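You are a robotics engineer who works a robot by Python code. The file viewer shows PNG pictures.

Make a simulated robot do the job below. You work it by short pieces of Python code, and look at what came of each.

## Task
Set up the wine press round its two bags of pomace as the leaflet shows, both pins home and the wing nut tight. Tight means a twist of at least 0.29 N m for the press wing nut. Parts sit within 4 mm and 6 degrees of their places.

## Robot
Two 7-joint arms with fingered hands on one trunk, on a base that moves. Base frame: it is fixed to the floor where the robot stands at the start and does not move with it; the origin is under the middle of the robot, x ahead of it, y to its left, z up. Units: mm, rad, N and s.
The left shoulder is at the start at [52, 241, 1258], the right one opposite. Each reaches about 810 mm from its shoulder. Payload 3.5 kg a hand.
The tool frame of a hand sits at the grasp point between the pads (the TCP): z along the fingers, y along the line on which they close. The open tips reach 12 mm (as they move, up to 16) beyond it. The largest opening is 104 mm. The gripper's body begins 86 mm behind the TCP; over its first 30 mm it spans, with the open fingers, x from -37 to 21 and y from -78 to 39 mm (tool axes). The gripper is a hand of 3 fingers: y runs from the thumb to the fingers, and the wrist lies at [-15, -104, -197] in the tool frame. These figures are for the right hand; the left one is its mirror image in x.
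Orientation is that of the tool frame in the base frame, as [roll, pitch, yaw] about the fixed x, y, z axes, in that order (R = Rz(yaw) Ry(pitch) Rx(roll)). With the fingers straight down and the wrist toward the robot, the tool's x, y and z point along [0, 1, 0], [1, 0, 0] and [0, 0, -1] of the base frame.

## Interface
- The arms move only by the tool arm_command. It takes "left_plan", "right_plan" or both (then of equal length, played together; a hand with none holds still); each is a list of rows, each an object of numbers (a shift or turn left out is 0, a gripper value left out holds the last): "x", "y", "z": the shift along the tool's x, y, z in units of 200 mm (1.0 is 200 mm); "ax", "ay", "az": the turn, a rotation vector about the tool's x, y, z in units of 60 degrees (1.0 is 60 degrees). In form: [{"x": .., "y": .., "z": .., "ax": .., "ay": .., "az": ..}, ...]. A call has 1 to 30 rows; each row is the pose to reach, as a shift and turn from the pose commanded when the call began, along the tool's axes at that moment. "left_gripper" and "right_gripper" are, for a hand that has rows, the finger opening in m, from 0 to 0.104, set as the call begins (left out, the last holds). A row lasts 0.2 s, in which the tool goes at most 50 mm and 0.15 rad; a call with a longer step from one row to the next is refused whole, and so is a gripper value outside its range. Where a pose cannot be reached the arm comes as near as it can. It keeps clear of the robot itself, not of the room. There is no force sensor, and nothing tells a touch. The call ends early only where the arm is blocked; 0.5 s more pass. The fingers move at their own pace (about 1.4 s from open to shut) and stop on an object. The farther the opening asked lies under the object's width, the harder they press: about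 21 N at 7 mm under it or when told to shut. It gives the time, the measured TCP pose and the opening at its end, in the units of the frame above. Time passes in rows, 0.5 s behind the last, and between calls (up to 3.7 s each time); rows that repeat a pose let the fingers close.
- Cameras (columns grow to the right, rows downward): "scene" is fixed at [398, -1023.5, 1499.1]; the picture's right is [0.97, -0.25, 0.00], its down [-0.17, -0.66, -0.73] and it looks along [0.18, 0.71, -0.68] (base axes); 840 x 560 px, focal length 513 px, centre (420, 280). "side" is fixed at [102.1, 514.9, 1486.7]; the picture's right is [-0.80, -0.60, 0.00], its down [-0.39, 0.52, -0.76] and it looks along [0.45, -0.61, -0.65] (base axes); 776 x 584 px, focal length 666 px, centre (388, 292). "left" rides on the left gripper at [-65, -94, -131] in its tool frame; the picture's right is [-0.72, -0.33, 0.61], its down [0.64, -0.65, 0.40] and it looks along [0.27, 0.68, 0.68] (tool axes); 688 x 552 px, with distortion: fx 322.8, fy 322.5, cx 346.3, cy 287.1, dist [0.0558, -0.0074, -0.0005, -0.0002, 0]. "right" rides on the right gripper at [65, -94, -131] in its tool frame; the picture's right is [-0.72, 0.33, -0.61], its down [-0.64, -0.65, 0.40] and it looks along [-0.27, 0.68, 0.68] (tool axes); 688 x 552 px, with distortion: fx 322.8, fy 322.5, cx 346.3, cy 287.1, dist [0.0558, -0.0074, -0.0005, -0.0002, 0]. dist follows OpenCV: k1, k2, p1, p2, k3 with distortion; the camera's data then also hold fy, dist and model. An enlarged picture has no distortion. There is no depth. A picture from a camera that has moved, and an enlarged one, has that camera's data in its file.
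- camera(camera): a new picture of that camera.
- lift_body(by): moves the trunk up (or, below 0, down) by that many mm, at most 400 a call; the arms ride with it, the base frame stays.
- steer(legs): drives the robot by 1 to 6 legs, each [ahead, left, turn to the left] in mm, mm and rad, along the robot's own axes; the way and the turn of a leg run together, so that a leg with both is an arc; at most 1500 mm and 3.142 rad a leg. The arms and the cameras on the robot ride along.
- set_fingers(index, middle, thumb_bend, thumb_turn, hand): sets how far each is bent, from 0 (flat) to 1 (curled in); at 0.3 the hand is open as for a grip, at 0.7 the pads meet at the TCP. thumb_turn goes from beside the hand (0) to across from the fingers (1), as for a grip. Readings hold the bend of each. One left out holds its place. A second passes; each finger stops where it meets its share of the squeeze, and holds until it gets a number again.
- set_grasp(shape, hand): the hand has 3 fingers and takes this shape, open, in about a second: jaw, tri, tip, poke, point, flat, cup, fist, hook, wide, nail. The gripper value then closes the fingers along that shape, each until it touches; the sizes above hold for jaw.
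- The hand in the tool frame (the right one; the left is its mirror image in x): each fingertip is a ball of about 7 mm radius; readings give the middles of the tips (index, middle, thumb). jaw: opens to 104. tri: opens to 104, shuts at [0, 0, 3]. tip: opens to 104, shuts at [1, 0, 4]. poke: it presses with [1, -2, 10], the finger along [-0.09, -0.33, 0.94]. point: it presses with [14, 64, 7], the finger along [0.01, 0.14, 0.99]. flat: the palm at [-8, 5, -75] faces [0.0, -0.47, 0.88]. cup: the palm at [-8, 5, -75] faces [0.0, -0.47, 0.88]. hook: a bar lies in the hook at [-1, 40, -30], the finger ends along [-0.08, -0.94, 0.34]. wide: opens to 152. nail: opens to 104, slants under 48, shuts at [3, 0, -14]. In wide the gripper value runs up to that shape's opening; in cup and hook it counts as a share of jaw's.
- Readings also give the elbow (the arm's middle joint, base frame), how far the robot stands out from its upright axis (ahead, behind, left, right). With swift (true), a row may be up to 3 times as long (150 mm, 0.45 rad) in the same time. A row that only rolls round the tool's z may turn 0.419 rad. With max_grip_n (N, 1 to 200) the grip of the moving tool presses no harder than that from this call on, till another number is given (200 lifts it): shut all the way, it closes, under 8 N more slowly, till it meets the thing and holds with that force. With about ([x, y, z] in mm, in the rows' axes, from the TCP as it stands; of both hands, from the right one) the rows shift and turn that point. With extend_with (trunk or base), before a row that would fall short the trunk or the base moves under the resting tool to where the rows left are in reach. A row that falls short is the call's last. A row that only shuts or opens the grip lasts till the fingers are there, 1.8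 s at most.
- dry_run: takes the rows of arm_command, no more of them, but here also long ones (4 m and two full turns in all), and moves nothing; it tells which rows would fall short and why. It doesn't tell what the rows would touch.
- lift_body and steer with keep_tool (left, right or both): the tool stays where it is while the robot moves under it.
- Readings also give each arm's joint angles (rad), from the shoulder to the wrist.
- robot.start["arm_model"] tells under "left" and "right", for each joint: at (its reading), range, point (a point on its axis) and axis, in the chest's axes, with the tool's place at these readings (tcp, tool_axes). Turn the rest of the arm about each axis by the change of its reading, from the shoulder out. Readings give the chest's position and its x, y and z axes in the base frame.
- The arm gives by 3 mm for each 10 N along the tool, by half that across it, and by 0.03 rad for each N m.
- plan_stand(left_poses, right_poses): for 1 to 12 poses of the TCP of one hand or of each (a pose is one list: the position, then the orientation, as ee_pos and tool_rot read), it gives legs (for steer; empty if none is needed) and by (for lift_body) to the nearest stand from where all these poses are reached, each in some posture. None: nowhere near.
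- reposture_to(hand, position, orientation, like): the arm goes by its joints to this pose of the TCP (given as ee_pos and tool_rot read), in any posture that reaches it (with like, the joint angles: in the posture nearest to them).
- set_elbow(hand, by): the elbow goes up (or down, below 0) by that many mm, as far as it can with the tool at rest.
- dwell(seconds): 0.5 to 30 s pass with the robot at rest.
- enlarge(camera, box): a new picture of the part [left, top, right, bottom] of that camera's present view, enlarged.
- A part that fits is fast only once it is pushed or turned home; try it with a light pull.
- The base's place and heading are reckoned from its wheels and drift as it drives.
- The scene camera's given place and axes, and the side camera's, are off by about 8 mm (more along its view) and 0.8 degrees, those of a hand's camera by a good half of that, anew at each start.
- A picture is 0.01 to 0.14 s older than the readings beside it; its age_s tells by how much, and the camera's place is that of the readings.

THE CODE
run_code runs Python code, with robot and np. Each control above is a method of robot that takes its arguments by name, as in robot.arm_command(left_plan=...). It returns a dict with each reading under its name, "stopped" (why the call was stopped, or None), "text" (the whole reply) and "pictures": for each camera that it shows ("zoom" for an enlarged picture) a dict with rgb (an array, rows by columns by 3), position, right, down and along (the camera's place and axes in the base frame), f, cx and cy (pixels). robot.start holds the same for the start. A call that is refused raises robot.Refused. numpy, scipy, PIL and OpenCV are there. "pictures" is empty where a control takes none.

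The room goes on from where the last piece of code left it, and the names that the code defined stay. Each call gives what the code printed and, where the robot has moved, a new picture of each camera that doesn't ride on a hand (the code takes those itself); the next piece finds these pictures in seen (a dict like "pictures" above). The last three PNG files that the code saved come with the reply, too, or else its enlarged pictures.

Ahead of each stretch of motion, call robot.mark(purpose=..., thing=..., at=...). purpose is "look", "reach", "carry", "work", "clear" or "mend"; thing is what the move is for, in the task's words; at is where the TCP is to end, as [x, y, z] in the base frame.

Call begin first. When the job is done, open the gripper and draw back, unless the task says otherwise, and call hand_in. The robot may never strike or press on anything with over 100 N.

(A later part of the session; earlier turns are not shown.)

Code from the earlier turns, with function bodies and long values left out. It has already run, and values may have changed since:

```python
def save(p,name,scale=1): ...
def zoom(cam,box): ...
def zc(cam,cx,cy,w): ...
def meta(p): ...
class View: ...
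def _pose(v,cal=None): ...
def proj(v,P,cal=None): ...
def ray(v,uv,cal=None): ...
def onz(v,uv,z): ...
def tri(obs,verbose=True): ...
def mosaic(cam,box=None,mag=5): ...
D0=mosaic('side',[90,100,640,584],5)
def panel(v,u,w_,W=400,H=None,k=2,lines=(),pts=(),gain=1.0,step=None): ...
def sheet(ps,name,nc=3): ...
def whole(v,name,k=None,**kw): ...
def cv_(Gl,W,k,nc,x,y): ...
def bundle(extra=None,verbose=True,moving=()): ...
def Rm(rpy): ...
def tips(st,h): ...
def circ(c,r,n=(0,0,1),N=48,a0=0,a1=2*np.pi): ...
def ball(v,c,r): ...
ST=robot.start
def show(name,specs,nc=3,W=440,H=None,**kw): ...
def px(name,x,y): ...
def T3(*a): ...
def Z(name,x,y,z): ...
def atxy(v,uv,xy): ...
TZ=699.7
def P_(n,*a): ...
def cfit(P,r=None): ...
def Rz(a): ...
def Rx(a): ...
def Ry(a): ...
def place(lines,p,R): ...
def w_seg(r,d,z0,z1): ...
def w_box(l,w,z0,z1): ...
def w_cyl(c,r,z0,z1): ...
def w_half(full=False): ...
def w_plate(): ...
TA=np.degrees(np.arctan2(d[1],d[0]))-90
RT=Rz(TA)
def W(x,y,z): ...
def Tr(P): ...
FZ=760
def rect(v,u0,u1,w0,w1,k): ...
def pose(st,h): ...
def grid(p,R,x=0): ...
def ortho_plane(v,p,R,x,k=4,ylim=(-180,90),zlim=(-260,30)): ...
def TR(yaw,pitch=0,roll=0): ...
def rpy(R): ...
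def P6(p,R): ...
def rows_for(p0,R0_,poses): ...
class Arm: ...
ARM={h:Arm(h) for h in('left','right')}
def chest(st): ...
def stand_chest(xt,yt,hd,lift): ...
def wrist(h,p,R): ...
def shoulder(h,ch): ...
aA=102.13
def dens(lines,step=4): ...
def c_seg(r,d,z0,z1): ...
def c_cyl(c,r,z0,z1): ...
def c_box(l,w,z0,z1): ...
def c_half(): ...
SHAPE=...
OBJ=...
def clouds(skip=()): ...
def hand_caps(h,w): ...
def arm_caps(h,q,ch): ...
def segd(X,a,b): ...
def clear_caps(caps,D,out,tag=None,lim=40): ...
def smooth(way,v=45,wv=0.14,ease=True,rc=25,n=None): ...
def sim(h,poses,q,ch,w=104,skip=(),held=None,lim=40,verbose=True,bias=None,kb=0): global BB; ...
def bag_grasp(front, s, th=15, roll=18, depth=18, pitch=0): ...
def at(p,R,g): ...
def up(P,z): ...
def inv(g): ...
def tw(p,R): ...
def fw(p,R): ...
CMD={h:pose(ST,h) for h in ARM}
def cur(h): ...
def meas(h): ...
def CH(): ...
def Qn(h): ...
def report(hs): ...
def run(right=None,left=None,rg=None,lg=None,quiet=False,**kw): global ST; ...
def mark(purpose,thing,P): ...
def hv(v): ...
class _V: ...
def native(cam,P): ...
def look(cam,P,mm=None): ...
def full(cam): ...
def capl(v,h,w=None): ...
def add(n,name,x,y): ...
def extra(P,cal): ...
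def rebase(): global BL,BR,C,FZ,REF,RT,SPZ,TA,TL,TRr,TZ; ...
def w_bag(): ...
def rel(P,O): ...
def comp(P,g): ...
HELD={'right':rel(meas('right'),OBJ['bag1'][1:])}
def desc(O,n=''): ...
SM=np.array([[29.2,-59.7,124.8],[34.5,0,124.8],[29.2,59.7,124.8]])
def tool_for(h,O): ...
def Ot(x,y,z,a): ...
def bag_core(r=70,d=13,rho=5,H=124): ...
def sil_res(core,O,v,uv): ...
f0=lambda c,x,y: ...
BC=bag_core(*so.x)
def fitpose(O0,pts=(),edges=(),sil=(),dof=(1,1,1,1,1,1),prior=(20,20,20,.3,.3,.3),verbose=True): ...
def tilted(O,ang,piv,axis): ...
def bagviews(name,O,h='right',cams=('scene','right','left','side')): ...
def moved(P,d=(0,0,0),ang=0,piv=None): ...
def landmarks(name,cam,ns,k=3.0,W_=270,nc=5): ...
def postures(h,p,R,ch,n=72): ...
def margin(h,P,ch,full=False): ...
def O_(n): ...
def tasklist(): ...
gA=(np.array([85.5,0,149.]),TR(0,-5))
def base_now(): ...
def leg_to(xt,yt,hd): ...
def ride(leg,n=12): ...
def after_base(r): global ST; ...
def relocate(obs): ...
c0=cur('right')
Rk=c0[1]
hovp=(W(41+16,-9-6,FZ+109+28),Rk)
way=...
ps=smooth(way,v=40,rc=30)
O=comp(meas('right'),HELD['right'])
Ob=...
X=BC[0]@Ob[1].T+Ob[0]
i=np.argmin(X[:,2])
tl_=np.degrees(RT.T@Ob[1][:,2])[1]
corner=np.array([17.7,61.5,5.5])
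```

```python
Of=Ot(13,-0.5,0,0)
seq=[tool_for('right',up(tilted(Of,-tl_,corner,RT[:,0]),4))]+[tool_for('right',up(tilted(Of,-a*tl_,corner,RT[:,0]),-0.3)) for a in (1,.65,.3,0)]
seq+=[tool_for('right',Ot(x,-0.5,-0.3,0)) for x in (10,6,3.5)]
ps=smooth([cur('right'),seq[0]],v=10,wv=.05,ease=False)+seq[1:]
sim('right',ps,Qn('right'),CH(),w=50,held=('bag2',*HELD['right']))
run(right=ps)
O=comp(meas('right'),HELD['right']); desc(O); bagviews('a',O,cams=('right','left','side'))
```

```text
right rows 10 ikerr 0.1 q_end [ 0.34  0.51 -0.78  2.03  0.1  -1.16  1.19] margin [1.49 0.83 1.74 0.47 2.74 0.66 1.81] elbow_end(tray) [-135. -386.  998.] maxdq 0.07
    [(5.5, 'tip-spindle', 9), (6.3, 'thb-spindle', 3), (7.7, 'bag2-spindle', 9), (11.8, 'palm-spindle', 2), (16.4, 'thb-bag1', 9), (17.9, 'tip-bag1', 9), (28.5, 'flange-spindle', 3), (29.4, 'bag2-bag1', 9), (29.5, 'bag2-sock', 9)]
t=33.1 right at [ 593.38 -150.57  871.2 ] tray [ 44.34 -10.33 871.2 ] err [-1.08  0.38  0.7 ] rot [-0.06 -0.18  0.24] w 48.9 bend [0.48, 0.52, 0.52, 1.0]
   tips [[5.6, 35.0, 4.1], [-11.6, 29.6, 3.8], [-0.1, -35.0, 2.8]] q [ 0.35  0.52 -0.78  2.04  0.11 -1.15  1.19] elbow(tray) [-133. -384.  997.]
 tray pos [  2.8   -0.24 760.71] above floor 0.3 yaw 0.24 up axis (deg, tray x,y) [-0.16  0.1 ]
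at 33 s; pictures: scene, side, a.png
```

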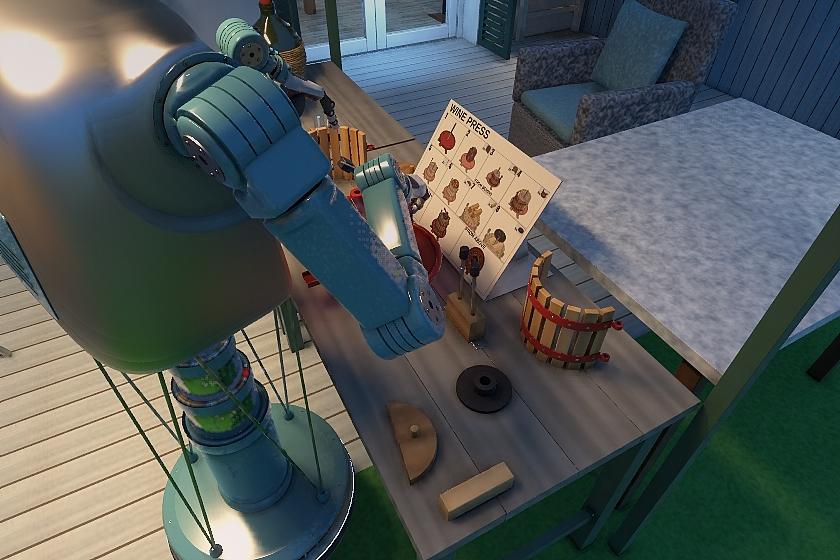

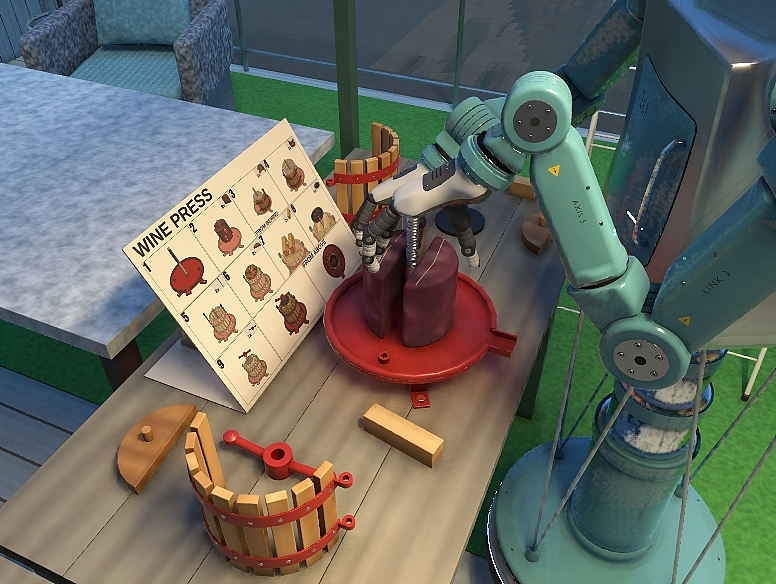

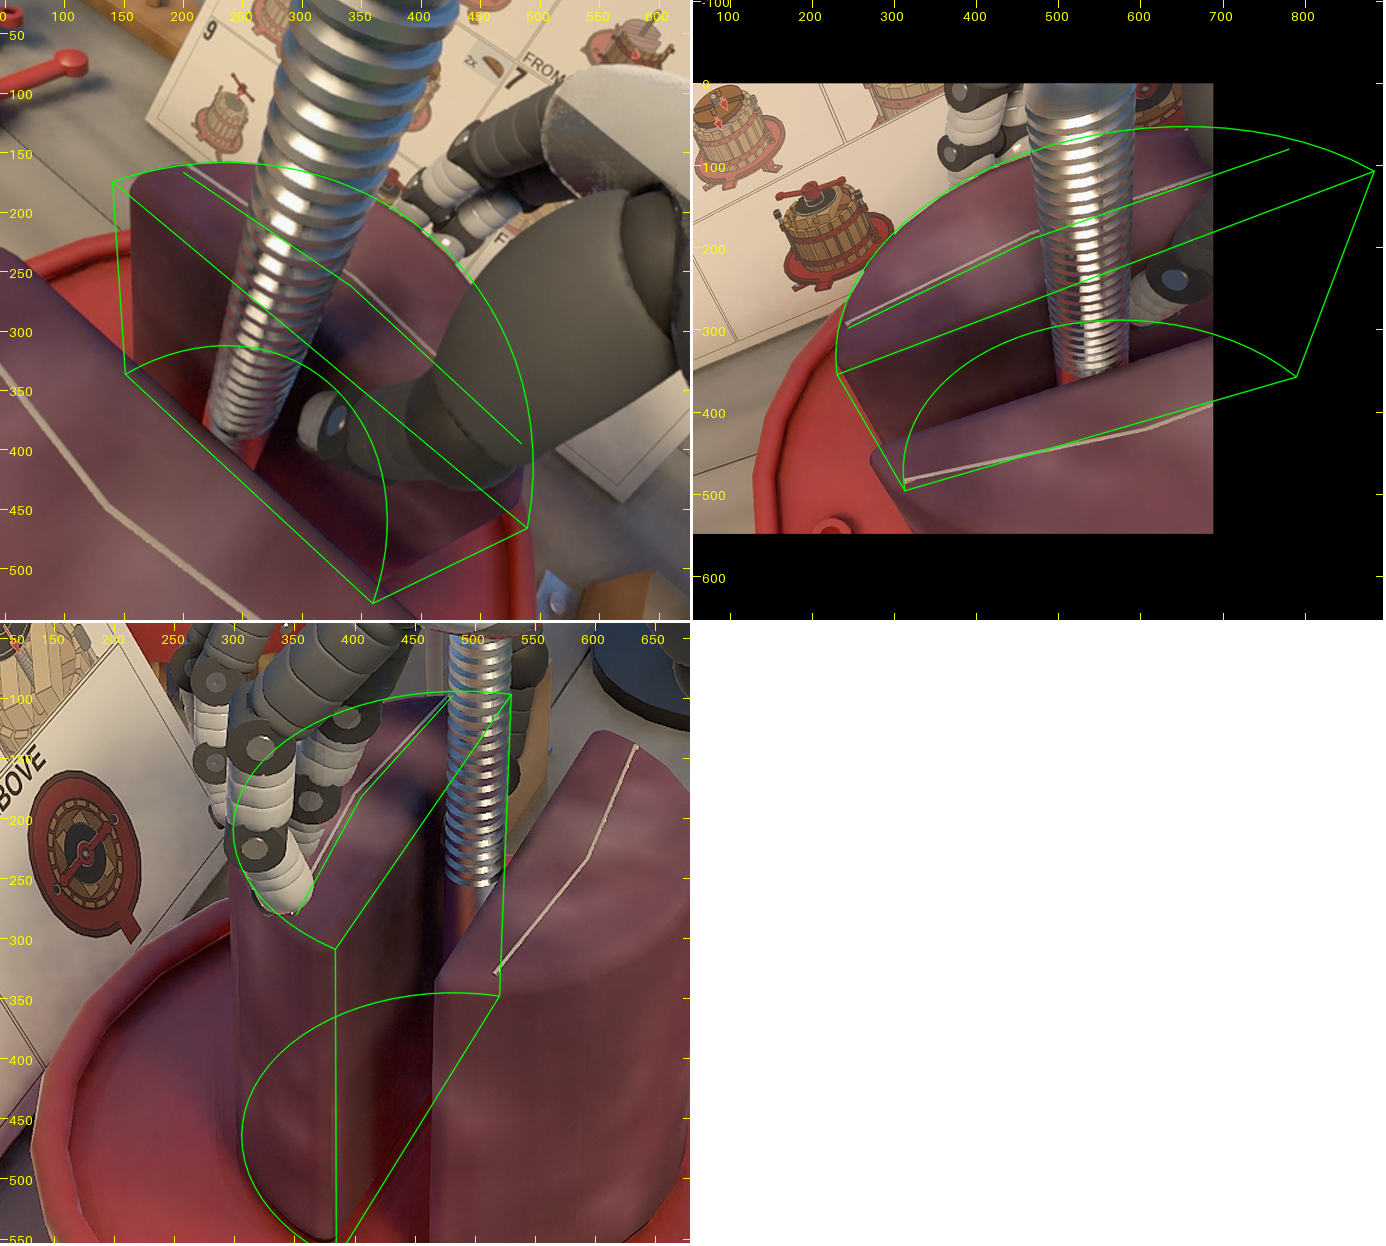

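```python
Ob=fitpose(O,pts=[(SM[2],*px('a',189,167)),(SM[1],*px('a',355,280)),(SM[2],*px('a',848,323)),(SM[1],*px('a',356,794)),(SM[2],*px('a',293,913))],
   edges=[(SM[:2],*px('a',436,357)),(SM[1:],*px('a',1037,231)),(SM[:2],*px('a',1208,173)),(SM[:2],*px('a',445,698))],
   sil=[(BC,*px('a',x,y)) for x,y in [(133,330),(232,1100),(325,1240)]],prior=(20,20,20,.03,.03,.3))
def yaw_t(O): return np.degrees(np.arctan2(*(RT.T@O[1][:,0])[1::-1]))
HELD['right']=rel(meas('right'),Ob)
e=Tr(Ob[0]+Ob[1]@[0,0,60]); print(e)
tg=moved(cur('right'),(-0.3-e[0],-e[1],-0.3),-yaw_t(Ob),Ob[0])
sim('right',[tg],Qn('right'),CH(),w=50,held=('bag2',*HELD['right']))
```

```text
fit res [-0.3  0.4 -0.   0.7 -0.6  0.   0.2 -0.2 -0.5 -0.7  0.2  0.  -0.2 -0.2  0.2  0.  -0.3] sd [0.16 0.17 0.26] [0.21 0.17 0.19]
 tray pos [  5.84   0.41 760.61] above floor 0.2 yaw 0.19 up axis (deg, tray x,y) [-0.82 -0.32]
[  4.98   0.08 820.6 ]
right rows 1 ikerr 0.0 q_end [ 0.33  0.51 -0.78  2.05  0.09 -1.16  1.2 ] margin [1.48 0.91 1.78 0.47 2.77 0.85 1.8 ] elbow_end(tray) [-138. -387.  998.] maxdq 0.00
    [(2.8, 'tip-spindle', 0), (4.2, 'bag2-spindle', 0), (8.9, 'thb-spindle', 0), (11.0, 'thb-bag1', 0), (12.5, 'tip-bag1', 0), (26.0, 'bag2-bag1', 0), (28.7, 'bag2-sock', 0), (29.0, 'palm-spindle', 0)]
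at 33 s; pictures: none, as the robot has not moved
```

```python
run(right=smooth([cur('right'),tg],v=3))
OBJ['bag2'][1:]=Ot(0,0,0,0)
out1=(tg[0]+RT@[0,-14,38],tg[1]); out2=(W(55,-150,985),TR(TA+8,5,8))
mark('clear','far bag of pomace',out2)
ps=smooth([tg,out1,out2],v=40,rc=15)
sim('right',ps,Qn('right'),CH(),w=68)
run(right=[tg]*3,rg=68)
run(right=ps)
c=W(0,0,860); bl=place(w_bag(),*Ot(0,0,0,0))+place(w_bag(),*Ot(0,0,0,180))
show('a',[(look(cam,c,230),c,3.2) for cam in('right','side')],nc=2,W=690,H=700,gain=1.4,lines=bl)
```

```text
t=34.4 right at [ 589.78 -153.06  872.  ] tray [ 40.26 -11.95 872.  ] err [ 0.45 -0.72  1.8 ] rot [ 0.2  -0.28  0.06] w 48.9 bend [0.48, 0.52, 0.52, 1.0]
   tips [[5.6, 35.0, 4.1], [-11.6, 29.6, 3.8], [-0.1, -35.0, 2.8]] q [ 0.33  0.51 -0.78  2.05  0.08 -1.16  1.2 ] elbow(tray) [-139. -388.  997.]
right rows 7 ikerr 0.0 q_end [ 0.39  0.82 -0.56  2.49  0.31 -1.67  1.2 ] margin [1.49 0.94 1.8  0.02 2.55 0.33 1.8 ] elbow_end(tray) [-106. -461. 1059.] maxdq 0.10
    [(0.8, 'tip-bag2', 0), (5.5, 'tip-bag1', 0), (10.1, 'tip-spindle', 0), (12.8, 'idx-bag2', 0), (13.0, 'thb-bag2', 0), (14.7, 'thb-bag1', 0), (16.6, 'thb-spindle', 0), (16.7, 'mid-bag2', 0), (34.8, 'palm-spindle', 0)]
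t=36.0 right at [ 590.28 -152.26  870.8 ] tray [ 40.93 -11.29 870.8 ] err [0.95 0.08 0.6 ] rot [ 0.14 -0.19  0.04] w 70.2 bend [0.43, 0.43, 0.43, 0.99]
   tips [[5.4, 41.8, 4.0], [-11.1, 41.9, 4.3], [-0.3, -41.9, 2.7]] q [ 0.33  0.51 -0.78  2.05  0.09 -1.16  1.2 ] elbow(tray) [-138. -389.  997.]
t=37.9 right at [ 635.34 -282.08  985.4 ] tray [  55.9  -147.89  985.4 ] err [0.41 2.26 0.4 ] rot [-0.24  0.19  0.15] w 70.7 bend [0.43, 0.43, 0.43, 0.99]
   tips [[6.6, 41.9, 4.5], [-11.1, 41.9, 4.3], [-0.3, -41.9, 2.7]] q [ 0.4   0.81 -0.55  2.48  0.32 -1.68  1.19] elbow(tray) [-103. -458. 1059.]
out of view right [-19.34 354.05]
at 38 s; pictures: scene, side, a.png
```

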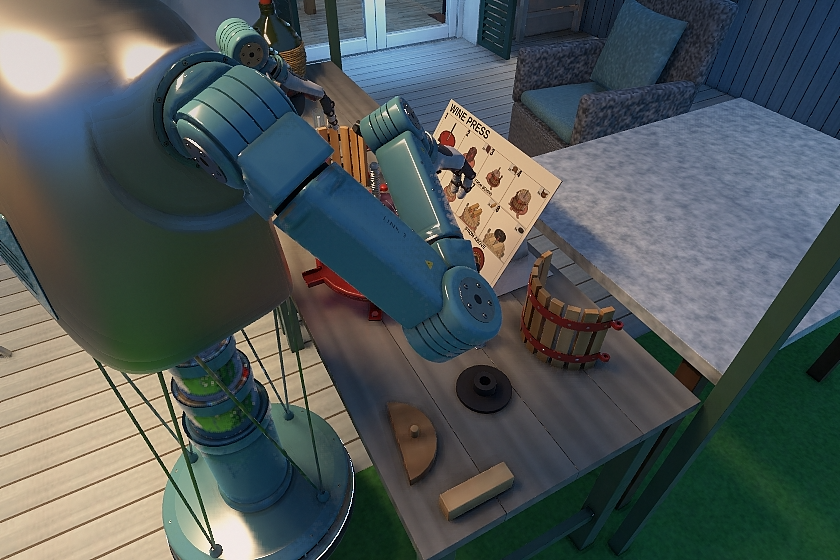

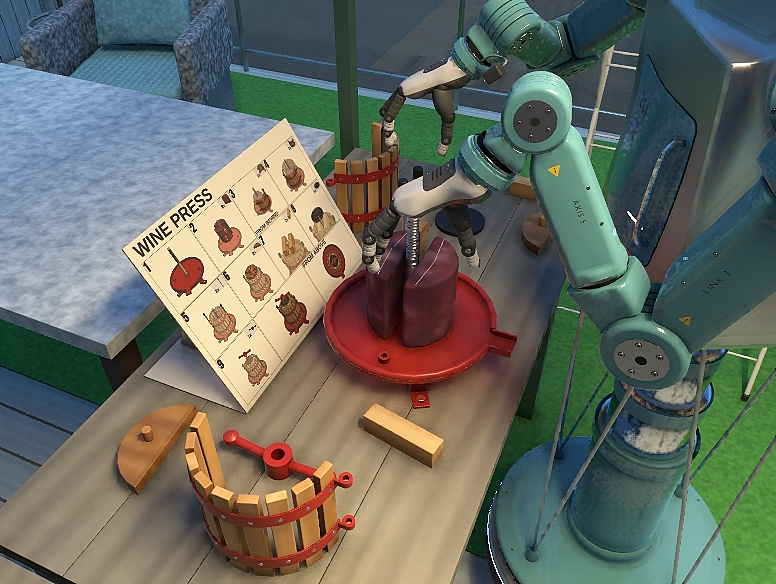

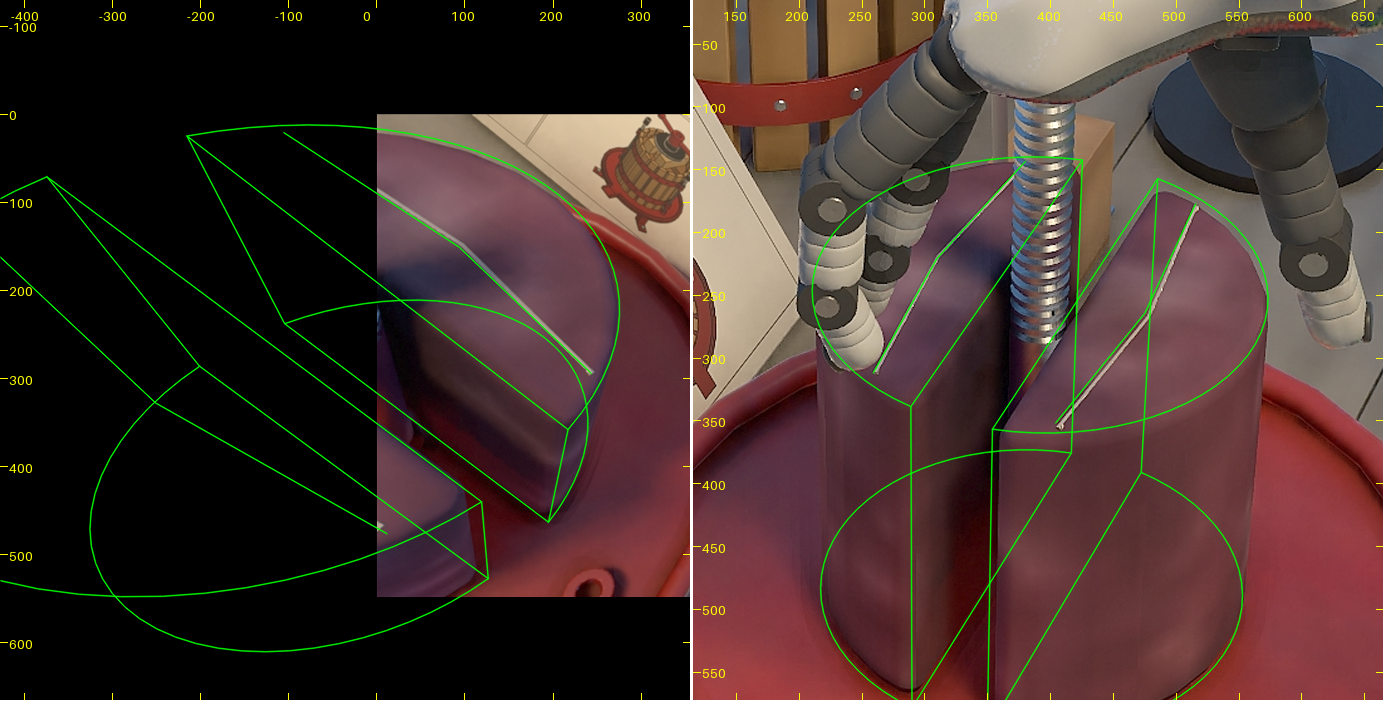

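```python
TK=[t for t in tasklist() if t[0] in('A','Aup','Af','B','Bf','pin','pinR','pinL','pinLl','plR+','plR-','plf+','plf-','bkR','disc')]
print(' '*22,' '.join(f'{n:>6}' for n,_,_ in TK))
for stand in [(-480,0,0,0),(-490,0,5,0),(-490,40,5,0),(-500,40,10,0),(-480,-30,0,0),(-500,0,5,0),(-475,20,0,40),(-490,20,5,40),(-510,0,10,0)]:
    ch=stand_chest(*stand); print(f'{str(stand):22}',' '.join(f'{margin(h,P,ch):6.2f}' for n,h,P in TK))
```

```text
A    Aup     Af      B     Bf    pin   pinR   pinL  pinLl   plR+   plR-   plf+   plf-    bkR   disc
(-480, 0, 0, 0)          0.53   0.30   0.51   0.65   0.29   0.90   0.27   0.40   0.29   0.81   0.40   0.70   0.03   0.85   0.82
(-490, 0, 5, 0)          0.56   0.31   0.35   0.72   0.26   0.87   0.28   0.40   0.32   0.84   0.41   0.70   0.02   0.86   0.86
(-490, 40, 5, 0)         0.52   0.27   0.19   0.63   0.23   0.89   0.29   0.42   0.27   0.66   0.45   0.71  -0.01   0.67   0.76
(-500, 40, 10, 0)        0.45   0.30  -9.00   0.69   0.19   0.84   0.30   0.42   0.31   0.67   0.47   0.67  -0.06   0.66   0.80
(-480, -30, 0, 0)        0.56   0.34   0.60   0.69   0.29   0.86   0.25   0.31   0.29   0.92   0.37   0.69   0.04   0.97   0.87
(-500, 0, 5, 0)          0.56   0.33   0.31   0.64   0.29   0.91   0.29   0.43   0.32   0.79   0.41   0.71   0.02   0.83   0.81
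(-475, 20, 0, 40)        0.59   0.37   0.44   0.47   0.38   1.00   0.35   0.48   0.34   0.52   0.51   0.79   0.04   0.55   0.57
(-490, 20, 5, 40)        0.54   0.38   0.23   0.51   0.37   0.97   0.36   0.51   0.39   0.52   0.52   0.77   0.01   0.54   0.59
(-510, 0, 10, 0)         0.22   0.34   0.04   0.71   0.28   0.87   0.26   0.43   0.34   0.81   0.43   0.72   0.01   0.83   0.85
at 38 s; pictures: none, as the robot has not moved
```

```python
leg=leg_to(-480,0,1); print(leg); fs=ride(leg)
for h in ARM: sim(h,[f(meas(h)) for f in fs],None,None,w=ST[h+'_grip_width'],lim=90); print(Tr(fs[-1](meas(h))[0]))
pkA=comp(O_('halfA'),gA)
mark('reach','back half of the basket',pkA)
r=robot.steer(legs=[[float(x) for x in leg]]); after_base(r)
LM=['sockL','sockR','sptop','lfBL','lfBR','lfTL','lfTR','lugB_UL','holdc','dischole','nut','tabR','tabN','bolt','lugA_Ln','lugA_Uf','blkR1','blkR2','knobR']
vsR=landmarks('a','right',LM,k=1.8); vsL=landmarks('b','left',LM,k=1.8)
```

```text
[np.float64(-57.37739639298894), np.float64(109.54638421015086), np.float64(-0.3610040637391392)]
left rows 12
    []
[ -85.19  110.39 1001.  ]
right rows 12
    [(87.6, 'tip-pin1', 1)]
[ -69.5  -210.87  985.4 ]
None 39.7 [80.0, -259.1, 0.25] base(tray) [-479.54   -2.24    0.  ] chest [111.0, -248.9, 1259.2] [0.9658, 0.2438, -0.0886]
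t=39.7 left at [ 441.61  -62.08 1001.3 ] tray [ -83.87  109.79 1001.3 ] err [0. 0. 0.] rot [0. 0. 0.] w 103.7 bend [0.3, 0.3, 0.3, 0.97]
   tips [[-5.9, 58.3, 3.1], [10.8, 58.5, 3.8], [0.8, -58.9, 2.3]] q [ 0.32 -0.11 -0.46  2.35 -0.3  -2.    0.26] elbow(tray) [-339.  197.  971.]
t=39.7 right at [ 528.71 -373.81  984.9 ] tray [ -68.51 -213.51  984.9 ] err [0. 0. 0.] rot [0. 0. 0.] w 70.7 bend [0.43, 0.43, 0.43, 0.99]
   tips [[6.6, 41.9, 4.5], [-11.1, 41.9, 4.3], [-0.3, -41.9, 2.7]] q [ 0.4   0.81 -0.56  2.48  0.32 -1.68  1.19] elbow(tray) [-330. -445. 1056.]
a ['sockR', 'lfBR', 'lfTR', 'lugB_UL', 'holdc', 'dischole', 'tabR', 'blkR2']
b ['sockL', 'sockR', 'sptop', 'lfBL', 'lfBR', 'lfTL', 'lugB_UL', 'nut', 'bolt', 'lugA_Ln', 'lugA_Uf']
at 40 s; pictures: scene, side, a.png, b.png
```

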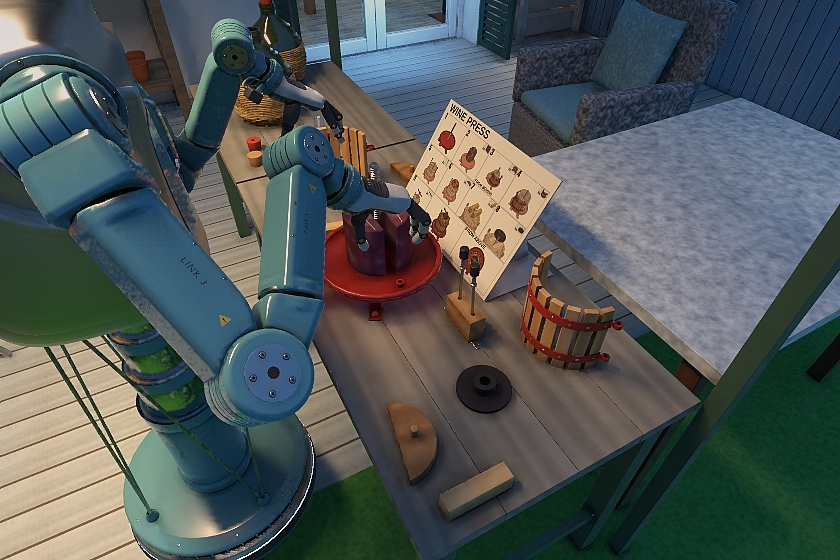

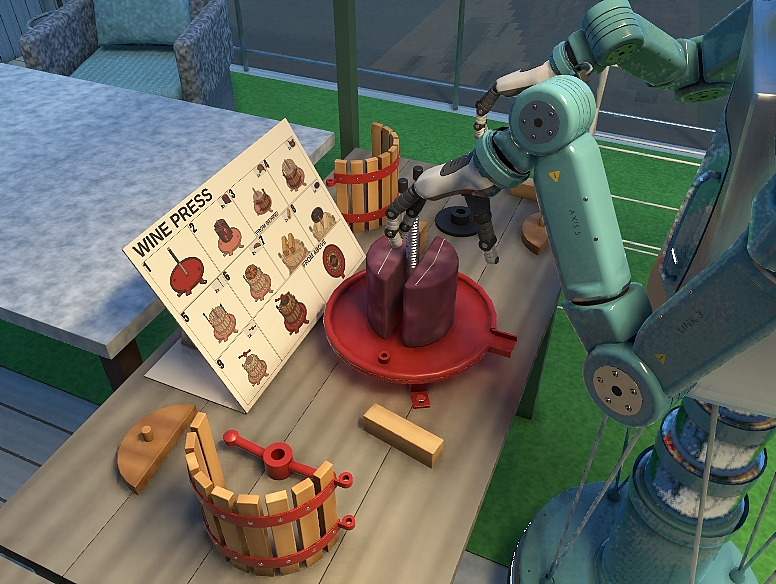

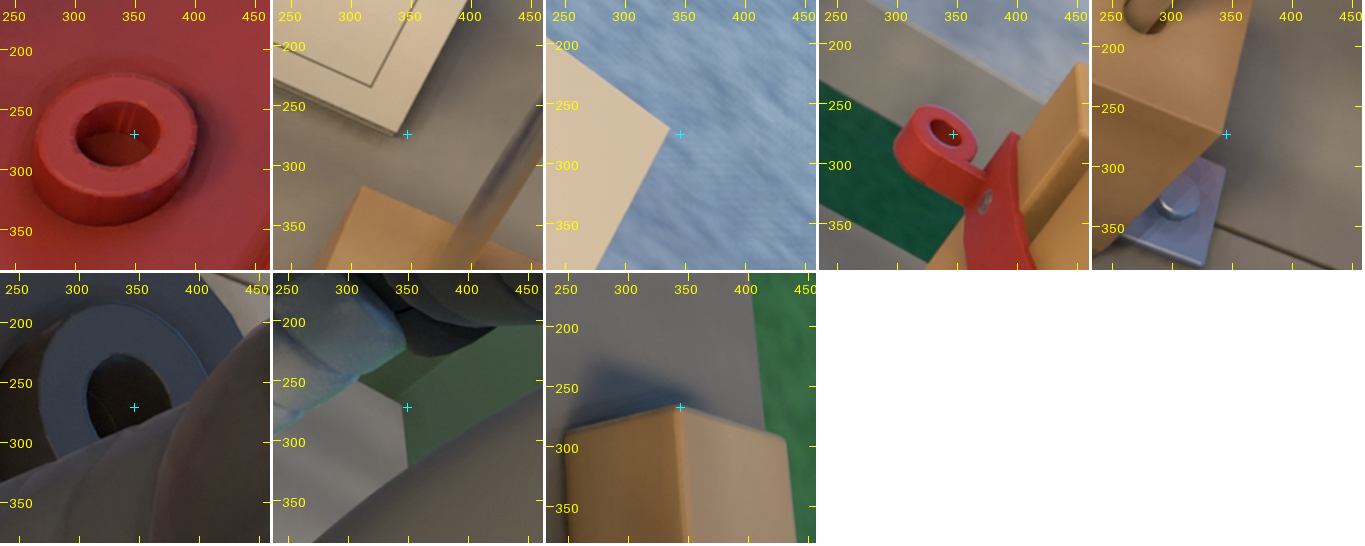

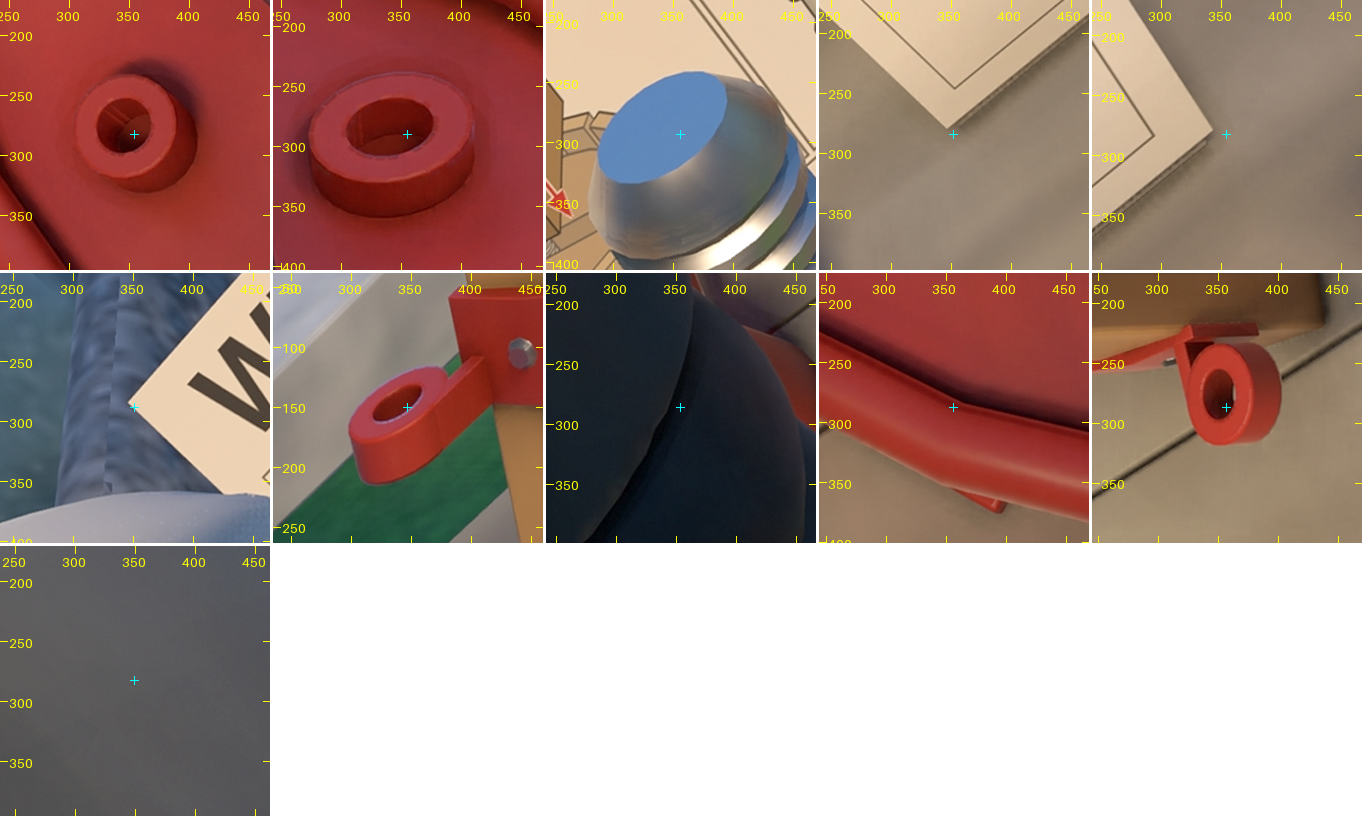

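```python
relocate([('sockR','a',118,134),('lfBR','a',397,131),('lfTR','a',670,128),('lugB_UL','a',945,132),('holdc','a',1220,132),('tabR','a',401,405),
 ('sockL','b',123,125),('sockR','b',390,125),('sptop','b',662,127),('lfBL','b',947,128),('lfBR','b',1213,130),('lfTL','b',128,403),('lugB_UL','b',398,402),('lugA_Ln','b',1219,395)])
Rg=TR(0,-5); gA=(np.array([85.5,0,146.])-Rg@[1.7,-.3,3.6],Rg)
pkA=comp(O_('halfA'),gA)
ps=smooth([cur('left'),(pkA[0]+RT@[-30,-50,110],TR(aA-15,-4)),up(pkA,35)],rc=45,v=45)
q,_=sim('left',ps,Qn('left'),CH(),w=44); q,_=sim('left',smooth([up(pkA,35),pkA]),q,CH(),w=44)
HELD['left']=inv(gA)
way=[pkA,up(pkA,70),tool_for('left',Ot(50,230,110,60)),tool_for('left',Ot(45,90,150,15)),tool_for('left',Ot(32,0,142,0)),tool_for('left',Ot(20,0,25,0))]
q,_=sim('left',smooth(way,v=40,wv=.12,rc=25),q,CH(),w=11,held=('halfA',*HELD['left']))
q,_=sim('left',[tool_for('left',Ot(0,0,0,0))],q,CH(),w=30,held=('halfA',*HELD['left']))
```

```text
drift [-0.42 -1.1 ] 0.0030310934445076203 hand errs [ 0.77 -0.06 -0.29] [-0.02 -0.06 -0.1 ] [-0.78  0.06 -0.2 ] [-0.02  0.12  0.02] 
res [ 0.2 -0.2  0.2  0.3  0.   0.2 -0.1 -0.3 -0.5  0.   0.  -0.   0.1  0.1  0.   0.4  0.   0.1 -0.  -0.1  0.4 -0.3 -0.  -0.2 -0.5  0.1  0.1  0.1]
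left rows 13 ikerr 0.0 q_end [ 0.72  0.06  0.28  1.27 -0.65 -1.67  1.12] margin [1.47 0.3  2.14 0.17 2.22 0.01 1.88] elbow_end(tray) [-234.  272. 1030.] maxdq 0.18
    [(20.6, 'tip-halfA', 12), (35.2, 'idx-halfA', 12), (37.3, 'mid-halfA', 12)]
left rows 3 ikerr 0.0 q_end [ 0.69  0.06  0.29  1.18 -0.64 -1.58  1.18] margin [1.85 0.46 2.28 1.15 2.22 0.37 1.82] elbow_end(tray) [-240.  272. 1026.] maxdq 0.04
    [(16.2, 'tip-halfA', 0), (18.8, 'thb-halfA', 2), (22.9, 'idx-halfA', 2), (26.9, 'mid-halfA', 2)]
left rows 21 ikerr 0.0 q_end [ 0.81 -0.37 -0.31  1.14 -0.28 -1.43  0.41] margin [1.86 0.   2.26 1.04 2.21 0.12 1.85] elbow_end(tray) [-225.  128. 1067.] maxdq 0.09
    [(14.0, 'halfA-bag2', 20), (21.7, 'halfA-tray', 20), (23.9, 'halfA-sock', 20), (37.6, 'halfA-bag1', 20)]
left rows 1 ikerr 0.0 q_end [ 0.71 -0.36 -0.34  1.22 -0.31 -1.41  0.41] margin [1.86 0.05 2.22 1.19 2.56 0.59 2.59] elbow_end(tray) [-245.  130. 1046.] maxdq 0.00
    [(4.2, 'halfA-sock', 0), (10.0, 'halfA-bag2', 0), (14.6, 'tip-bag2', 0), (19.5, 'halfA-bag1', 0), (21.3, 'halfA-tray', 0), (33.3, 'palm-spindle', 0), (36.5, 'thb-bag2', 0), (39.2, 'flange-spindle', 0), (39.6, 'thb-spindle', 0)]
at 40 s; pictures: none, as the robot has not moved
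```

```python
run(left=ps,lg=44)
c=O_('halfA')[0]+O_('halfA')[1]@[70,0,160]; hl=place(w_half(),*O_('halfA'))
V=look('left',c,200); Dv=look('side',c,200)
show('a',[(V,c,3.5,{'lines':hl}),(Dv,c,3.5,{'lines':hl+capl(Dv,'left')[:30]})],W=690,H=700,gain=1.3)
```

```text
t=42.6 left at [491.18 290.61 885.7 ] tray [ 43.12 442.54 885.7 ] err [0.6  1.17 1.09] rot [-0.07 -0.02  0.19] w 43.9 bend [0.54, 0.54, 0.53, 1.0]
   tips [[-6.7, 29.8, 3.7], [10.5, 29.8, 4.2], [-0.2, -30.2, 2.7]] q [ 0.71  0.09  0.24  1.27 -0.61 -1.69  1.15] elbow(tray) [-236.  280. 1031.]
at 43 s; pictures: scene, side, a.png
```

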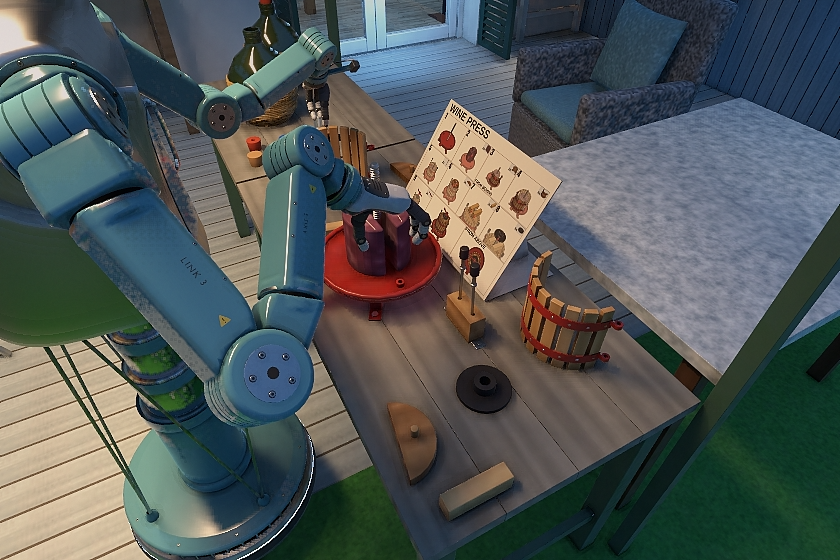

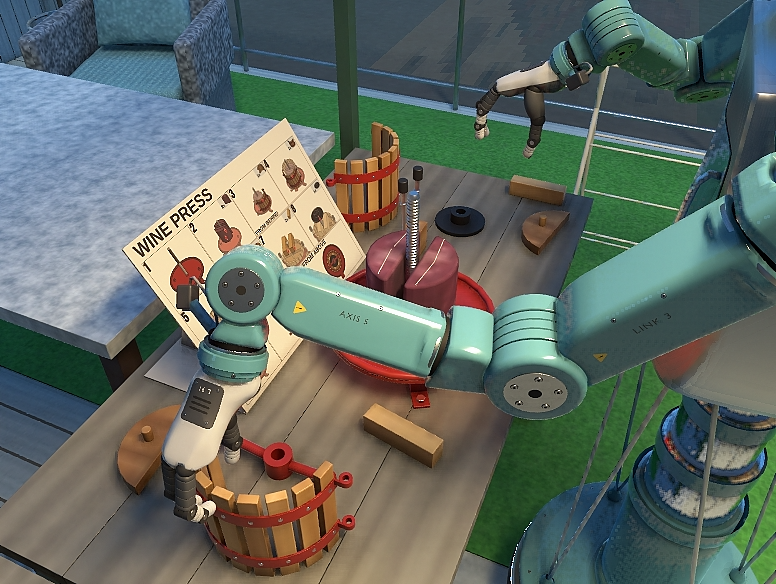

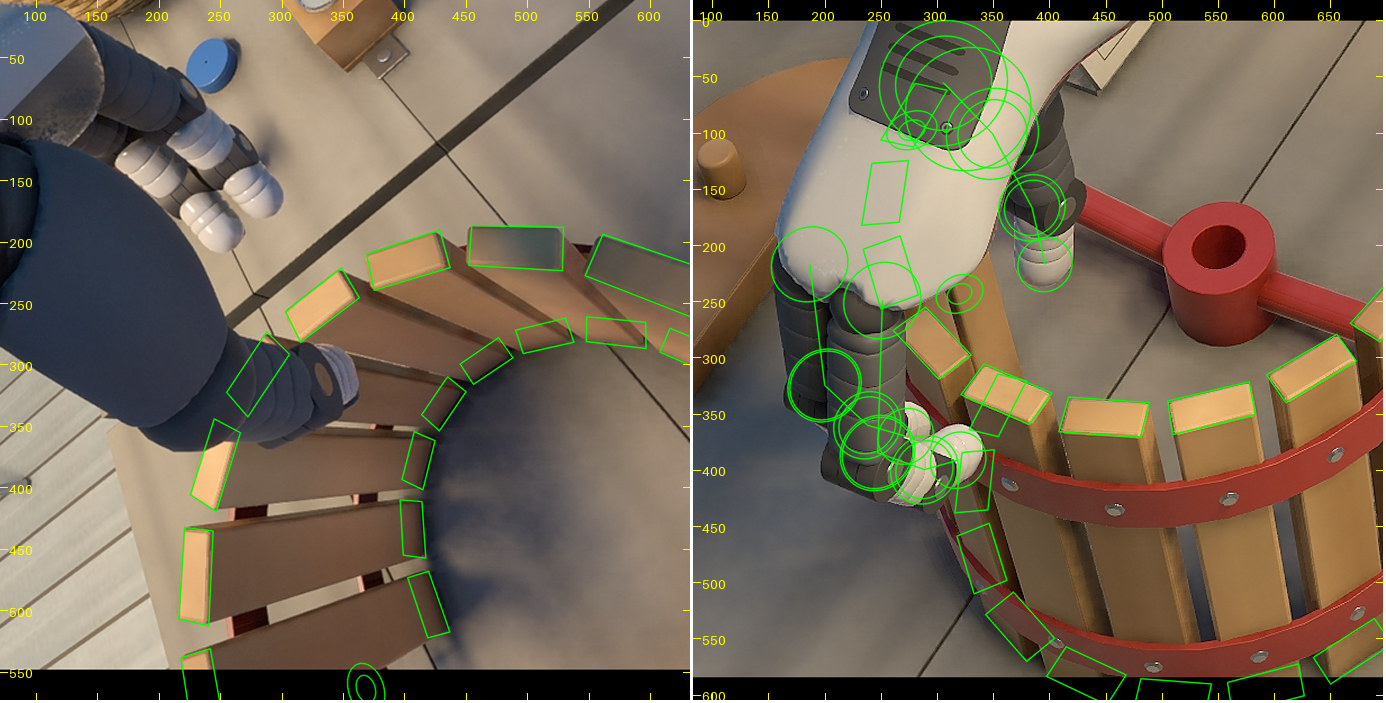

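```python
pkA=(pkA[0]+[-0.4,-0.8,-0.7],pkA[1])
run(left=smooth([cur('left'),pkA],v=20),quiet=True)
run(left=[pkA]*3,lg=0)
HELD['left']=rel(meas('left'),O_('halfA'))
mark('carry','back half of the basket',tool_for('left',Ot(0,0,0,0)))
run(left=smooth([cur('left'),up(cur('left'),22)],v=12))
def halfviews(name,O,cams,k=3.0,extra=[]):
    c=O[0]+O[1]@[40,0,90]; sp=[]
    for cam in cams:
        if cam in('left','right'): v=full(cam); sp.append((v,(344,274),1.0))
        else: sp.append((look(cam,c,260),c,k))
    show(name,sp,nc=2,W=690,H=640,gain=1.3,lines=place(w_half(),*O)+extra)
O=comp(meas('left'),HELD['left']); halfviews('a',O,('left','side'))
```

```text
t=46.1 left at [489.77 288.92 850.3 ] tray [ 41.37 441.2  850.3 ] err [-0.4   0.28  1.39] rot [ 0.23 -0.07  0.08] w 7.3 bend [0.68, 0.68, 0.67, 1.0]
   tips [[-8.3, 10.2, 3.6], [9.6, 9.6, 3.3], [-0.6, -9.6, 1.9]] q [ 0.68  0.08  0.25  1.19 -0.61 -1.59  1.21] elbow(tray) [-242.  280. 1026.]
t=47.2 left at [491.78 290.81 871.3 ] tray [ 43.75 442.6  871.3 ] err [1.61 2.17 0.39] rot [ 0.13 -0.15  0.08] w 6.2 bend [0.69, 0.68, 0.67, 1.0]
   tips [[-7.1, 8.8, 4.3], [9.6, 9.6, 3.3], [0.0, -10.9, 3.4]] q [ 0.7   0.09  0.25  1.24 -0.61 -1.65  1.17] elbow(tray) [-239.  279. 1027.]
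at 47 s; pictures: scene, side, a.png
```

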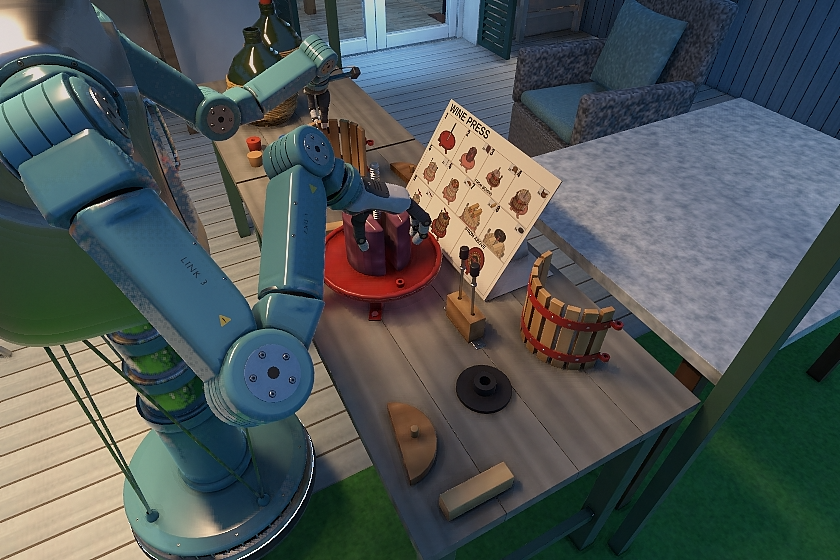

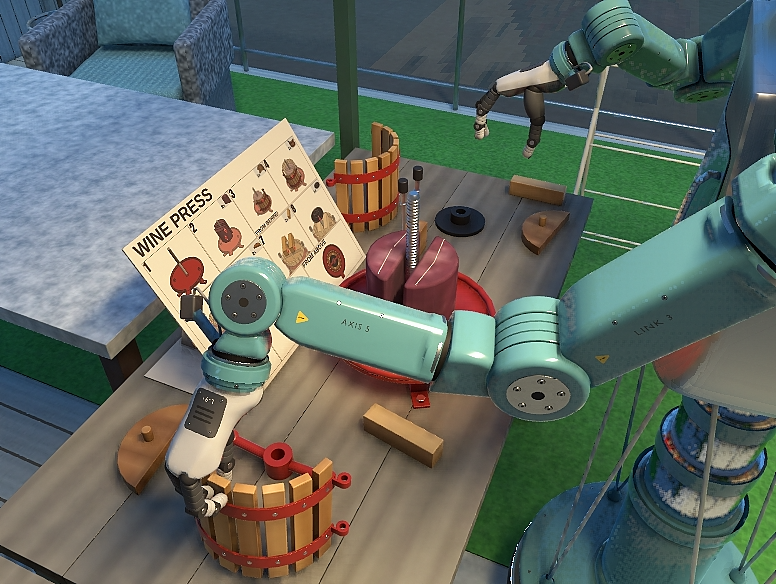

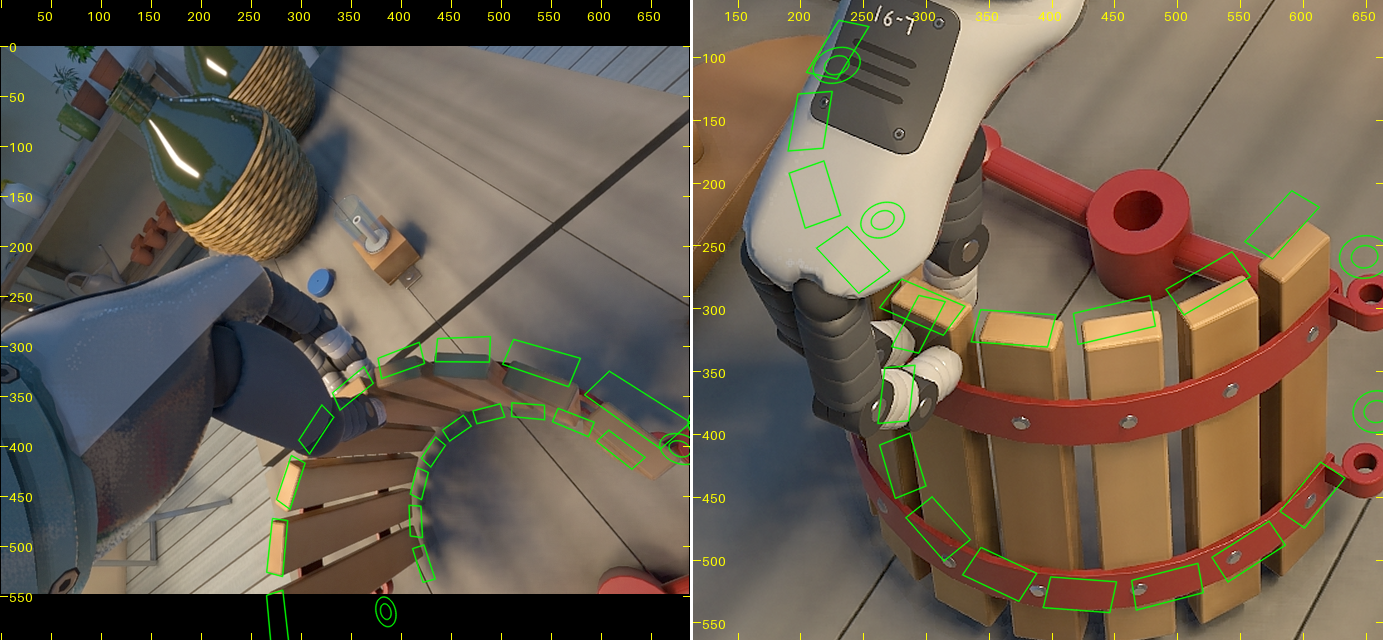

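```python
def rivet(a,z): return Rz(a)@[94.3,0,z]
def stave(a): return Rz(a)@[85.5,0,159.7]
# calibrate the rivet model on the first side picture
f1=lambda x,y:np.array((900,1960))+(np.array([x,y])+.5-[575,550])/1.25
for a,z,x,y in [(80,125,953,546),(60,125,817,660),(40,125,642,733),(20,125,455,750),(0,125,283,709),(80,35,978,807),(40,35,691,991),(0,35,359,967)]:
    X=O_('halfA')[0]+O_('halfA')[1]@rivet(a,z); print((proj(D0,X)-f1(x,y))*np.linalg.norm(X-D0.p0)/D0.f,end=' ')
print()
Ob=fitpose(O,pts=[(rivet(80,125),*px('a',1313,334)),(rivet(60,125),*px('a',1231,390)),(rivet(40,125),*px('a',1129,423)),(rivet(20,125),*px('a',1021,424)),
 (rivet(80,35),*px('a',1311,501)),(rivet(60,35),*px('a',1233,557)),(rivet(40,35),*px('a',1139,590)),(rivet(20,35),*px('a',1040,591)),(rivet(0,35),*px('a',950,562)),
 ([0,104,45],*px('a',1365,463)),(stave(40),*px('a',288,482)),(stave(60),*px('a',279,546))])
X=SHAPE['half']@Ob[1].T+Ob[0]; print('lowest above table',X[:,2].min()-TZ)
print('tips in half frame',[(Ob[1].T@(tw(t,np.eye(3))[0]-Ob[0])).round(1) for t in tips(ST,'left')])
```

```text
[0.42 0.58] [0.09 0.82] [-0.12  0.72] [-0.54  0.67] [-0.75  0.45] [0.62 0.84] [0.05 0.71] [-0.76  0.55] 
fit res [ 0.5 -0.1  0.3  0.2 -0.1 -0.1 -0.4 -0.1  0.4 -0.1  0.8  0.3  0.   0.1 -0.8  0.2 -1.1 -0.   0.  -0.9  1.   0.7 -0.4 -0.5] sd [0.15 0.14 0.29] [0.11 0.14 0.15]
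 tray pos [ 40.74 369.57 714.77] above floor -45.7 yaw 86.72 up axis (deg, tray x,y) [-1.62 -5.24]
lowest above table 12.809726159500428
tips in half frame [array([ 95.5,  -8.8, 143.1]), array([ 95.7,   7.9, 144.3]), array([ 76. ,  -2.7, 147.6])]
at 47 s; pictures: none, as the robot has not moved
```

```python
def rivet(a,z): return Rz(a)@[93.4,0,z+.3]
HELD['left']=rel(meas('left'),Ob)
def tl(O,a=-5): return tilted(O,a,np.array([85.5,0,146.]),O[1][:,1])
c0=cur('left')
way=[c0,up(c0,55),tool_for('left',tl(Ot(48,230,112,60))),tool_for('left',tl(Ot(42,90,158,15))),tool_for('left',tl(Ot(26,0,152,0))),tool_for('left',tl(Ot(9,0,34,0)))]
ps=smooth(way,v=36,wv=.11,rc=25)
desc(comp(ps[-1],HELD['left']))
q,o=sim('left',ps,Qn('left'),CH(),w=8,held=('halfA',*HELD['left']))
print(robot.dry_run(left_plan=rows_for(*CMD['left'],[fw(*x) for x in ps]))['text'])
```

```text
tray pos [ 22.05  -0.   787.55] above floor 27.1 yaw 0.00 up axis (deg, tray x,y) [-4.99 -0.  ]
left rows 22 ikerr 0.0 q_end [ 0.81 -0.36 -0.36  1.19 -0.3  -1.5   0.47] margin [1.86 0.   2.2  1.07 2.24 0.08 1.87] elbow_end(tray) [-227.  128. 1065.] maxdq 0.08
    [(12.6, 'halfA-bag2', 21), (26.8, 'halfA-sock', 21), (27.8, 'halfA-tray', 21), (32.1, 'halfA-bag1', 21)]
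every row is in reach
left fingertips at the last pose, as now bent (base frame): [[652.0, -133.0, 939.0], [648.0, -116.0, 940.0], [631.0, -131.0, 942.0]]
at 47 s; pictures: scene, side
```

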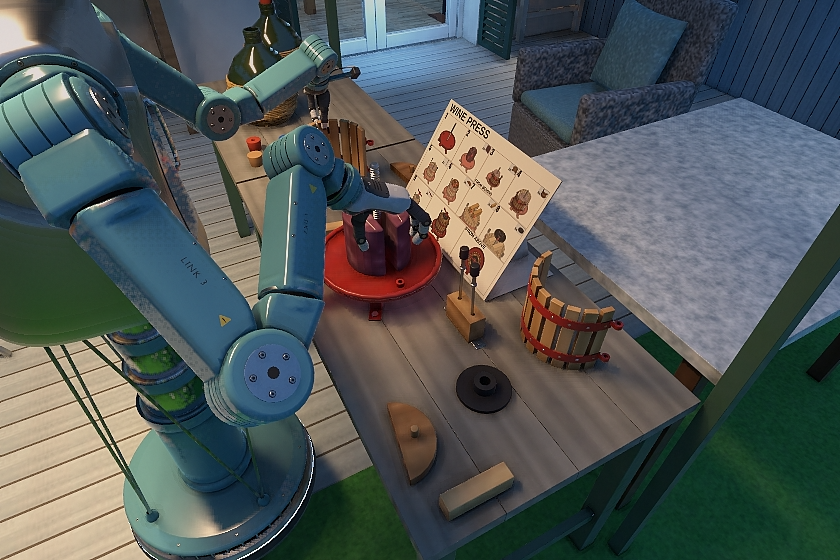

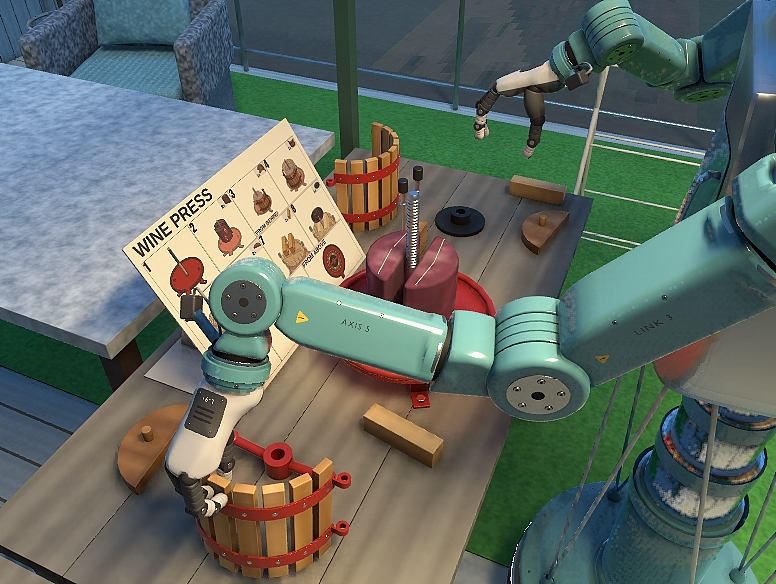

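```python
ps=smooth(way[:-1]+[tool_for('left',tl(Ot(24,0,140,0)))],v=36,wv=.11,rc=25)
run(left=ps)
O=comp(meas('left'),HELD['left']); halfviews('a',O,('left','side','scene','right'))
```

```text
t=51.5 left at [ 655.92 -128.5  1051.2 ] tray [ 110.22   -2.77 1051.2 ] err [-0.68 -0.69  1.56] rot [-0.12 -0.02  0.2 ] w 6.3 bend [0.69, 0.69, 0.67, 1.0]
   tips [[-7.1, 8.8, 4.3], [9.6, 9.6, 3.3], [-2.1, -11.0, 2.8]] q [ 1.29 -0.06 -0.94  1.18  0.46 -1.66  0.89] elbow(tray) [-148.  205. 1167.]
at 52 s; pictures: scene, side, a.png
```

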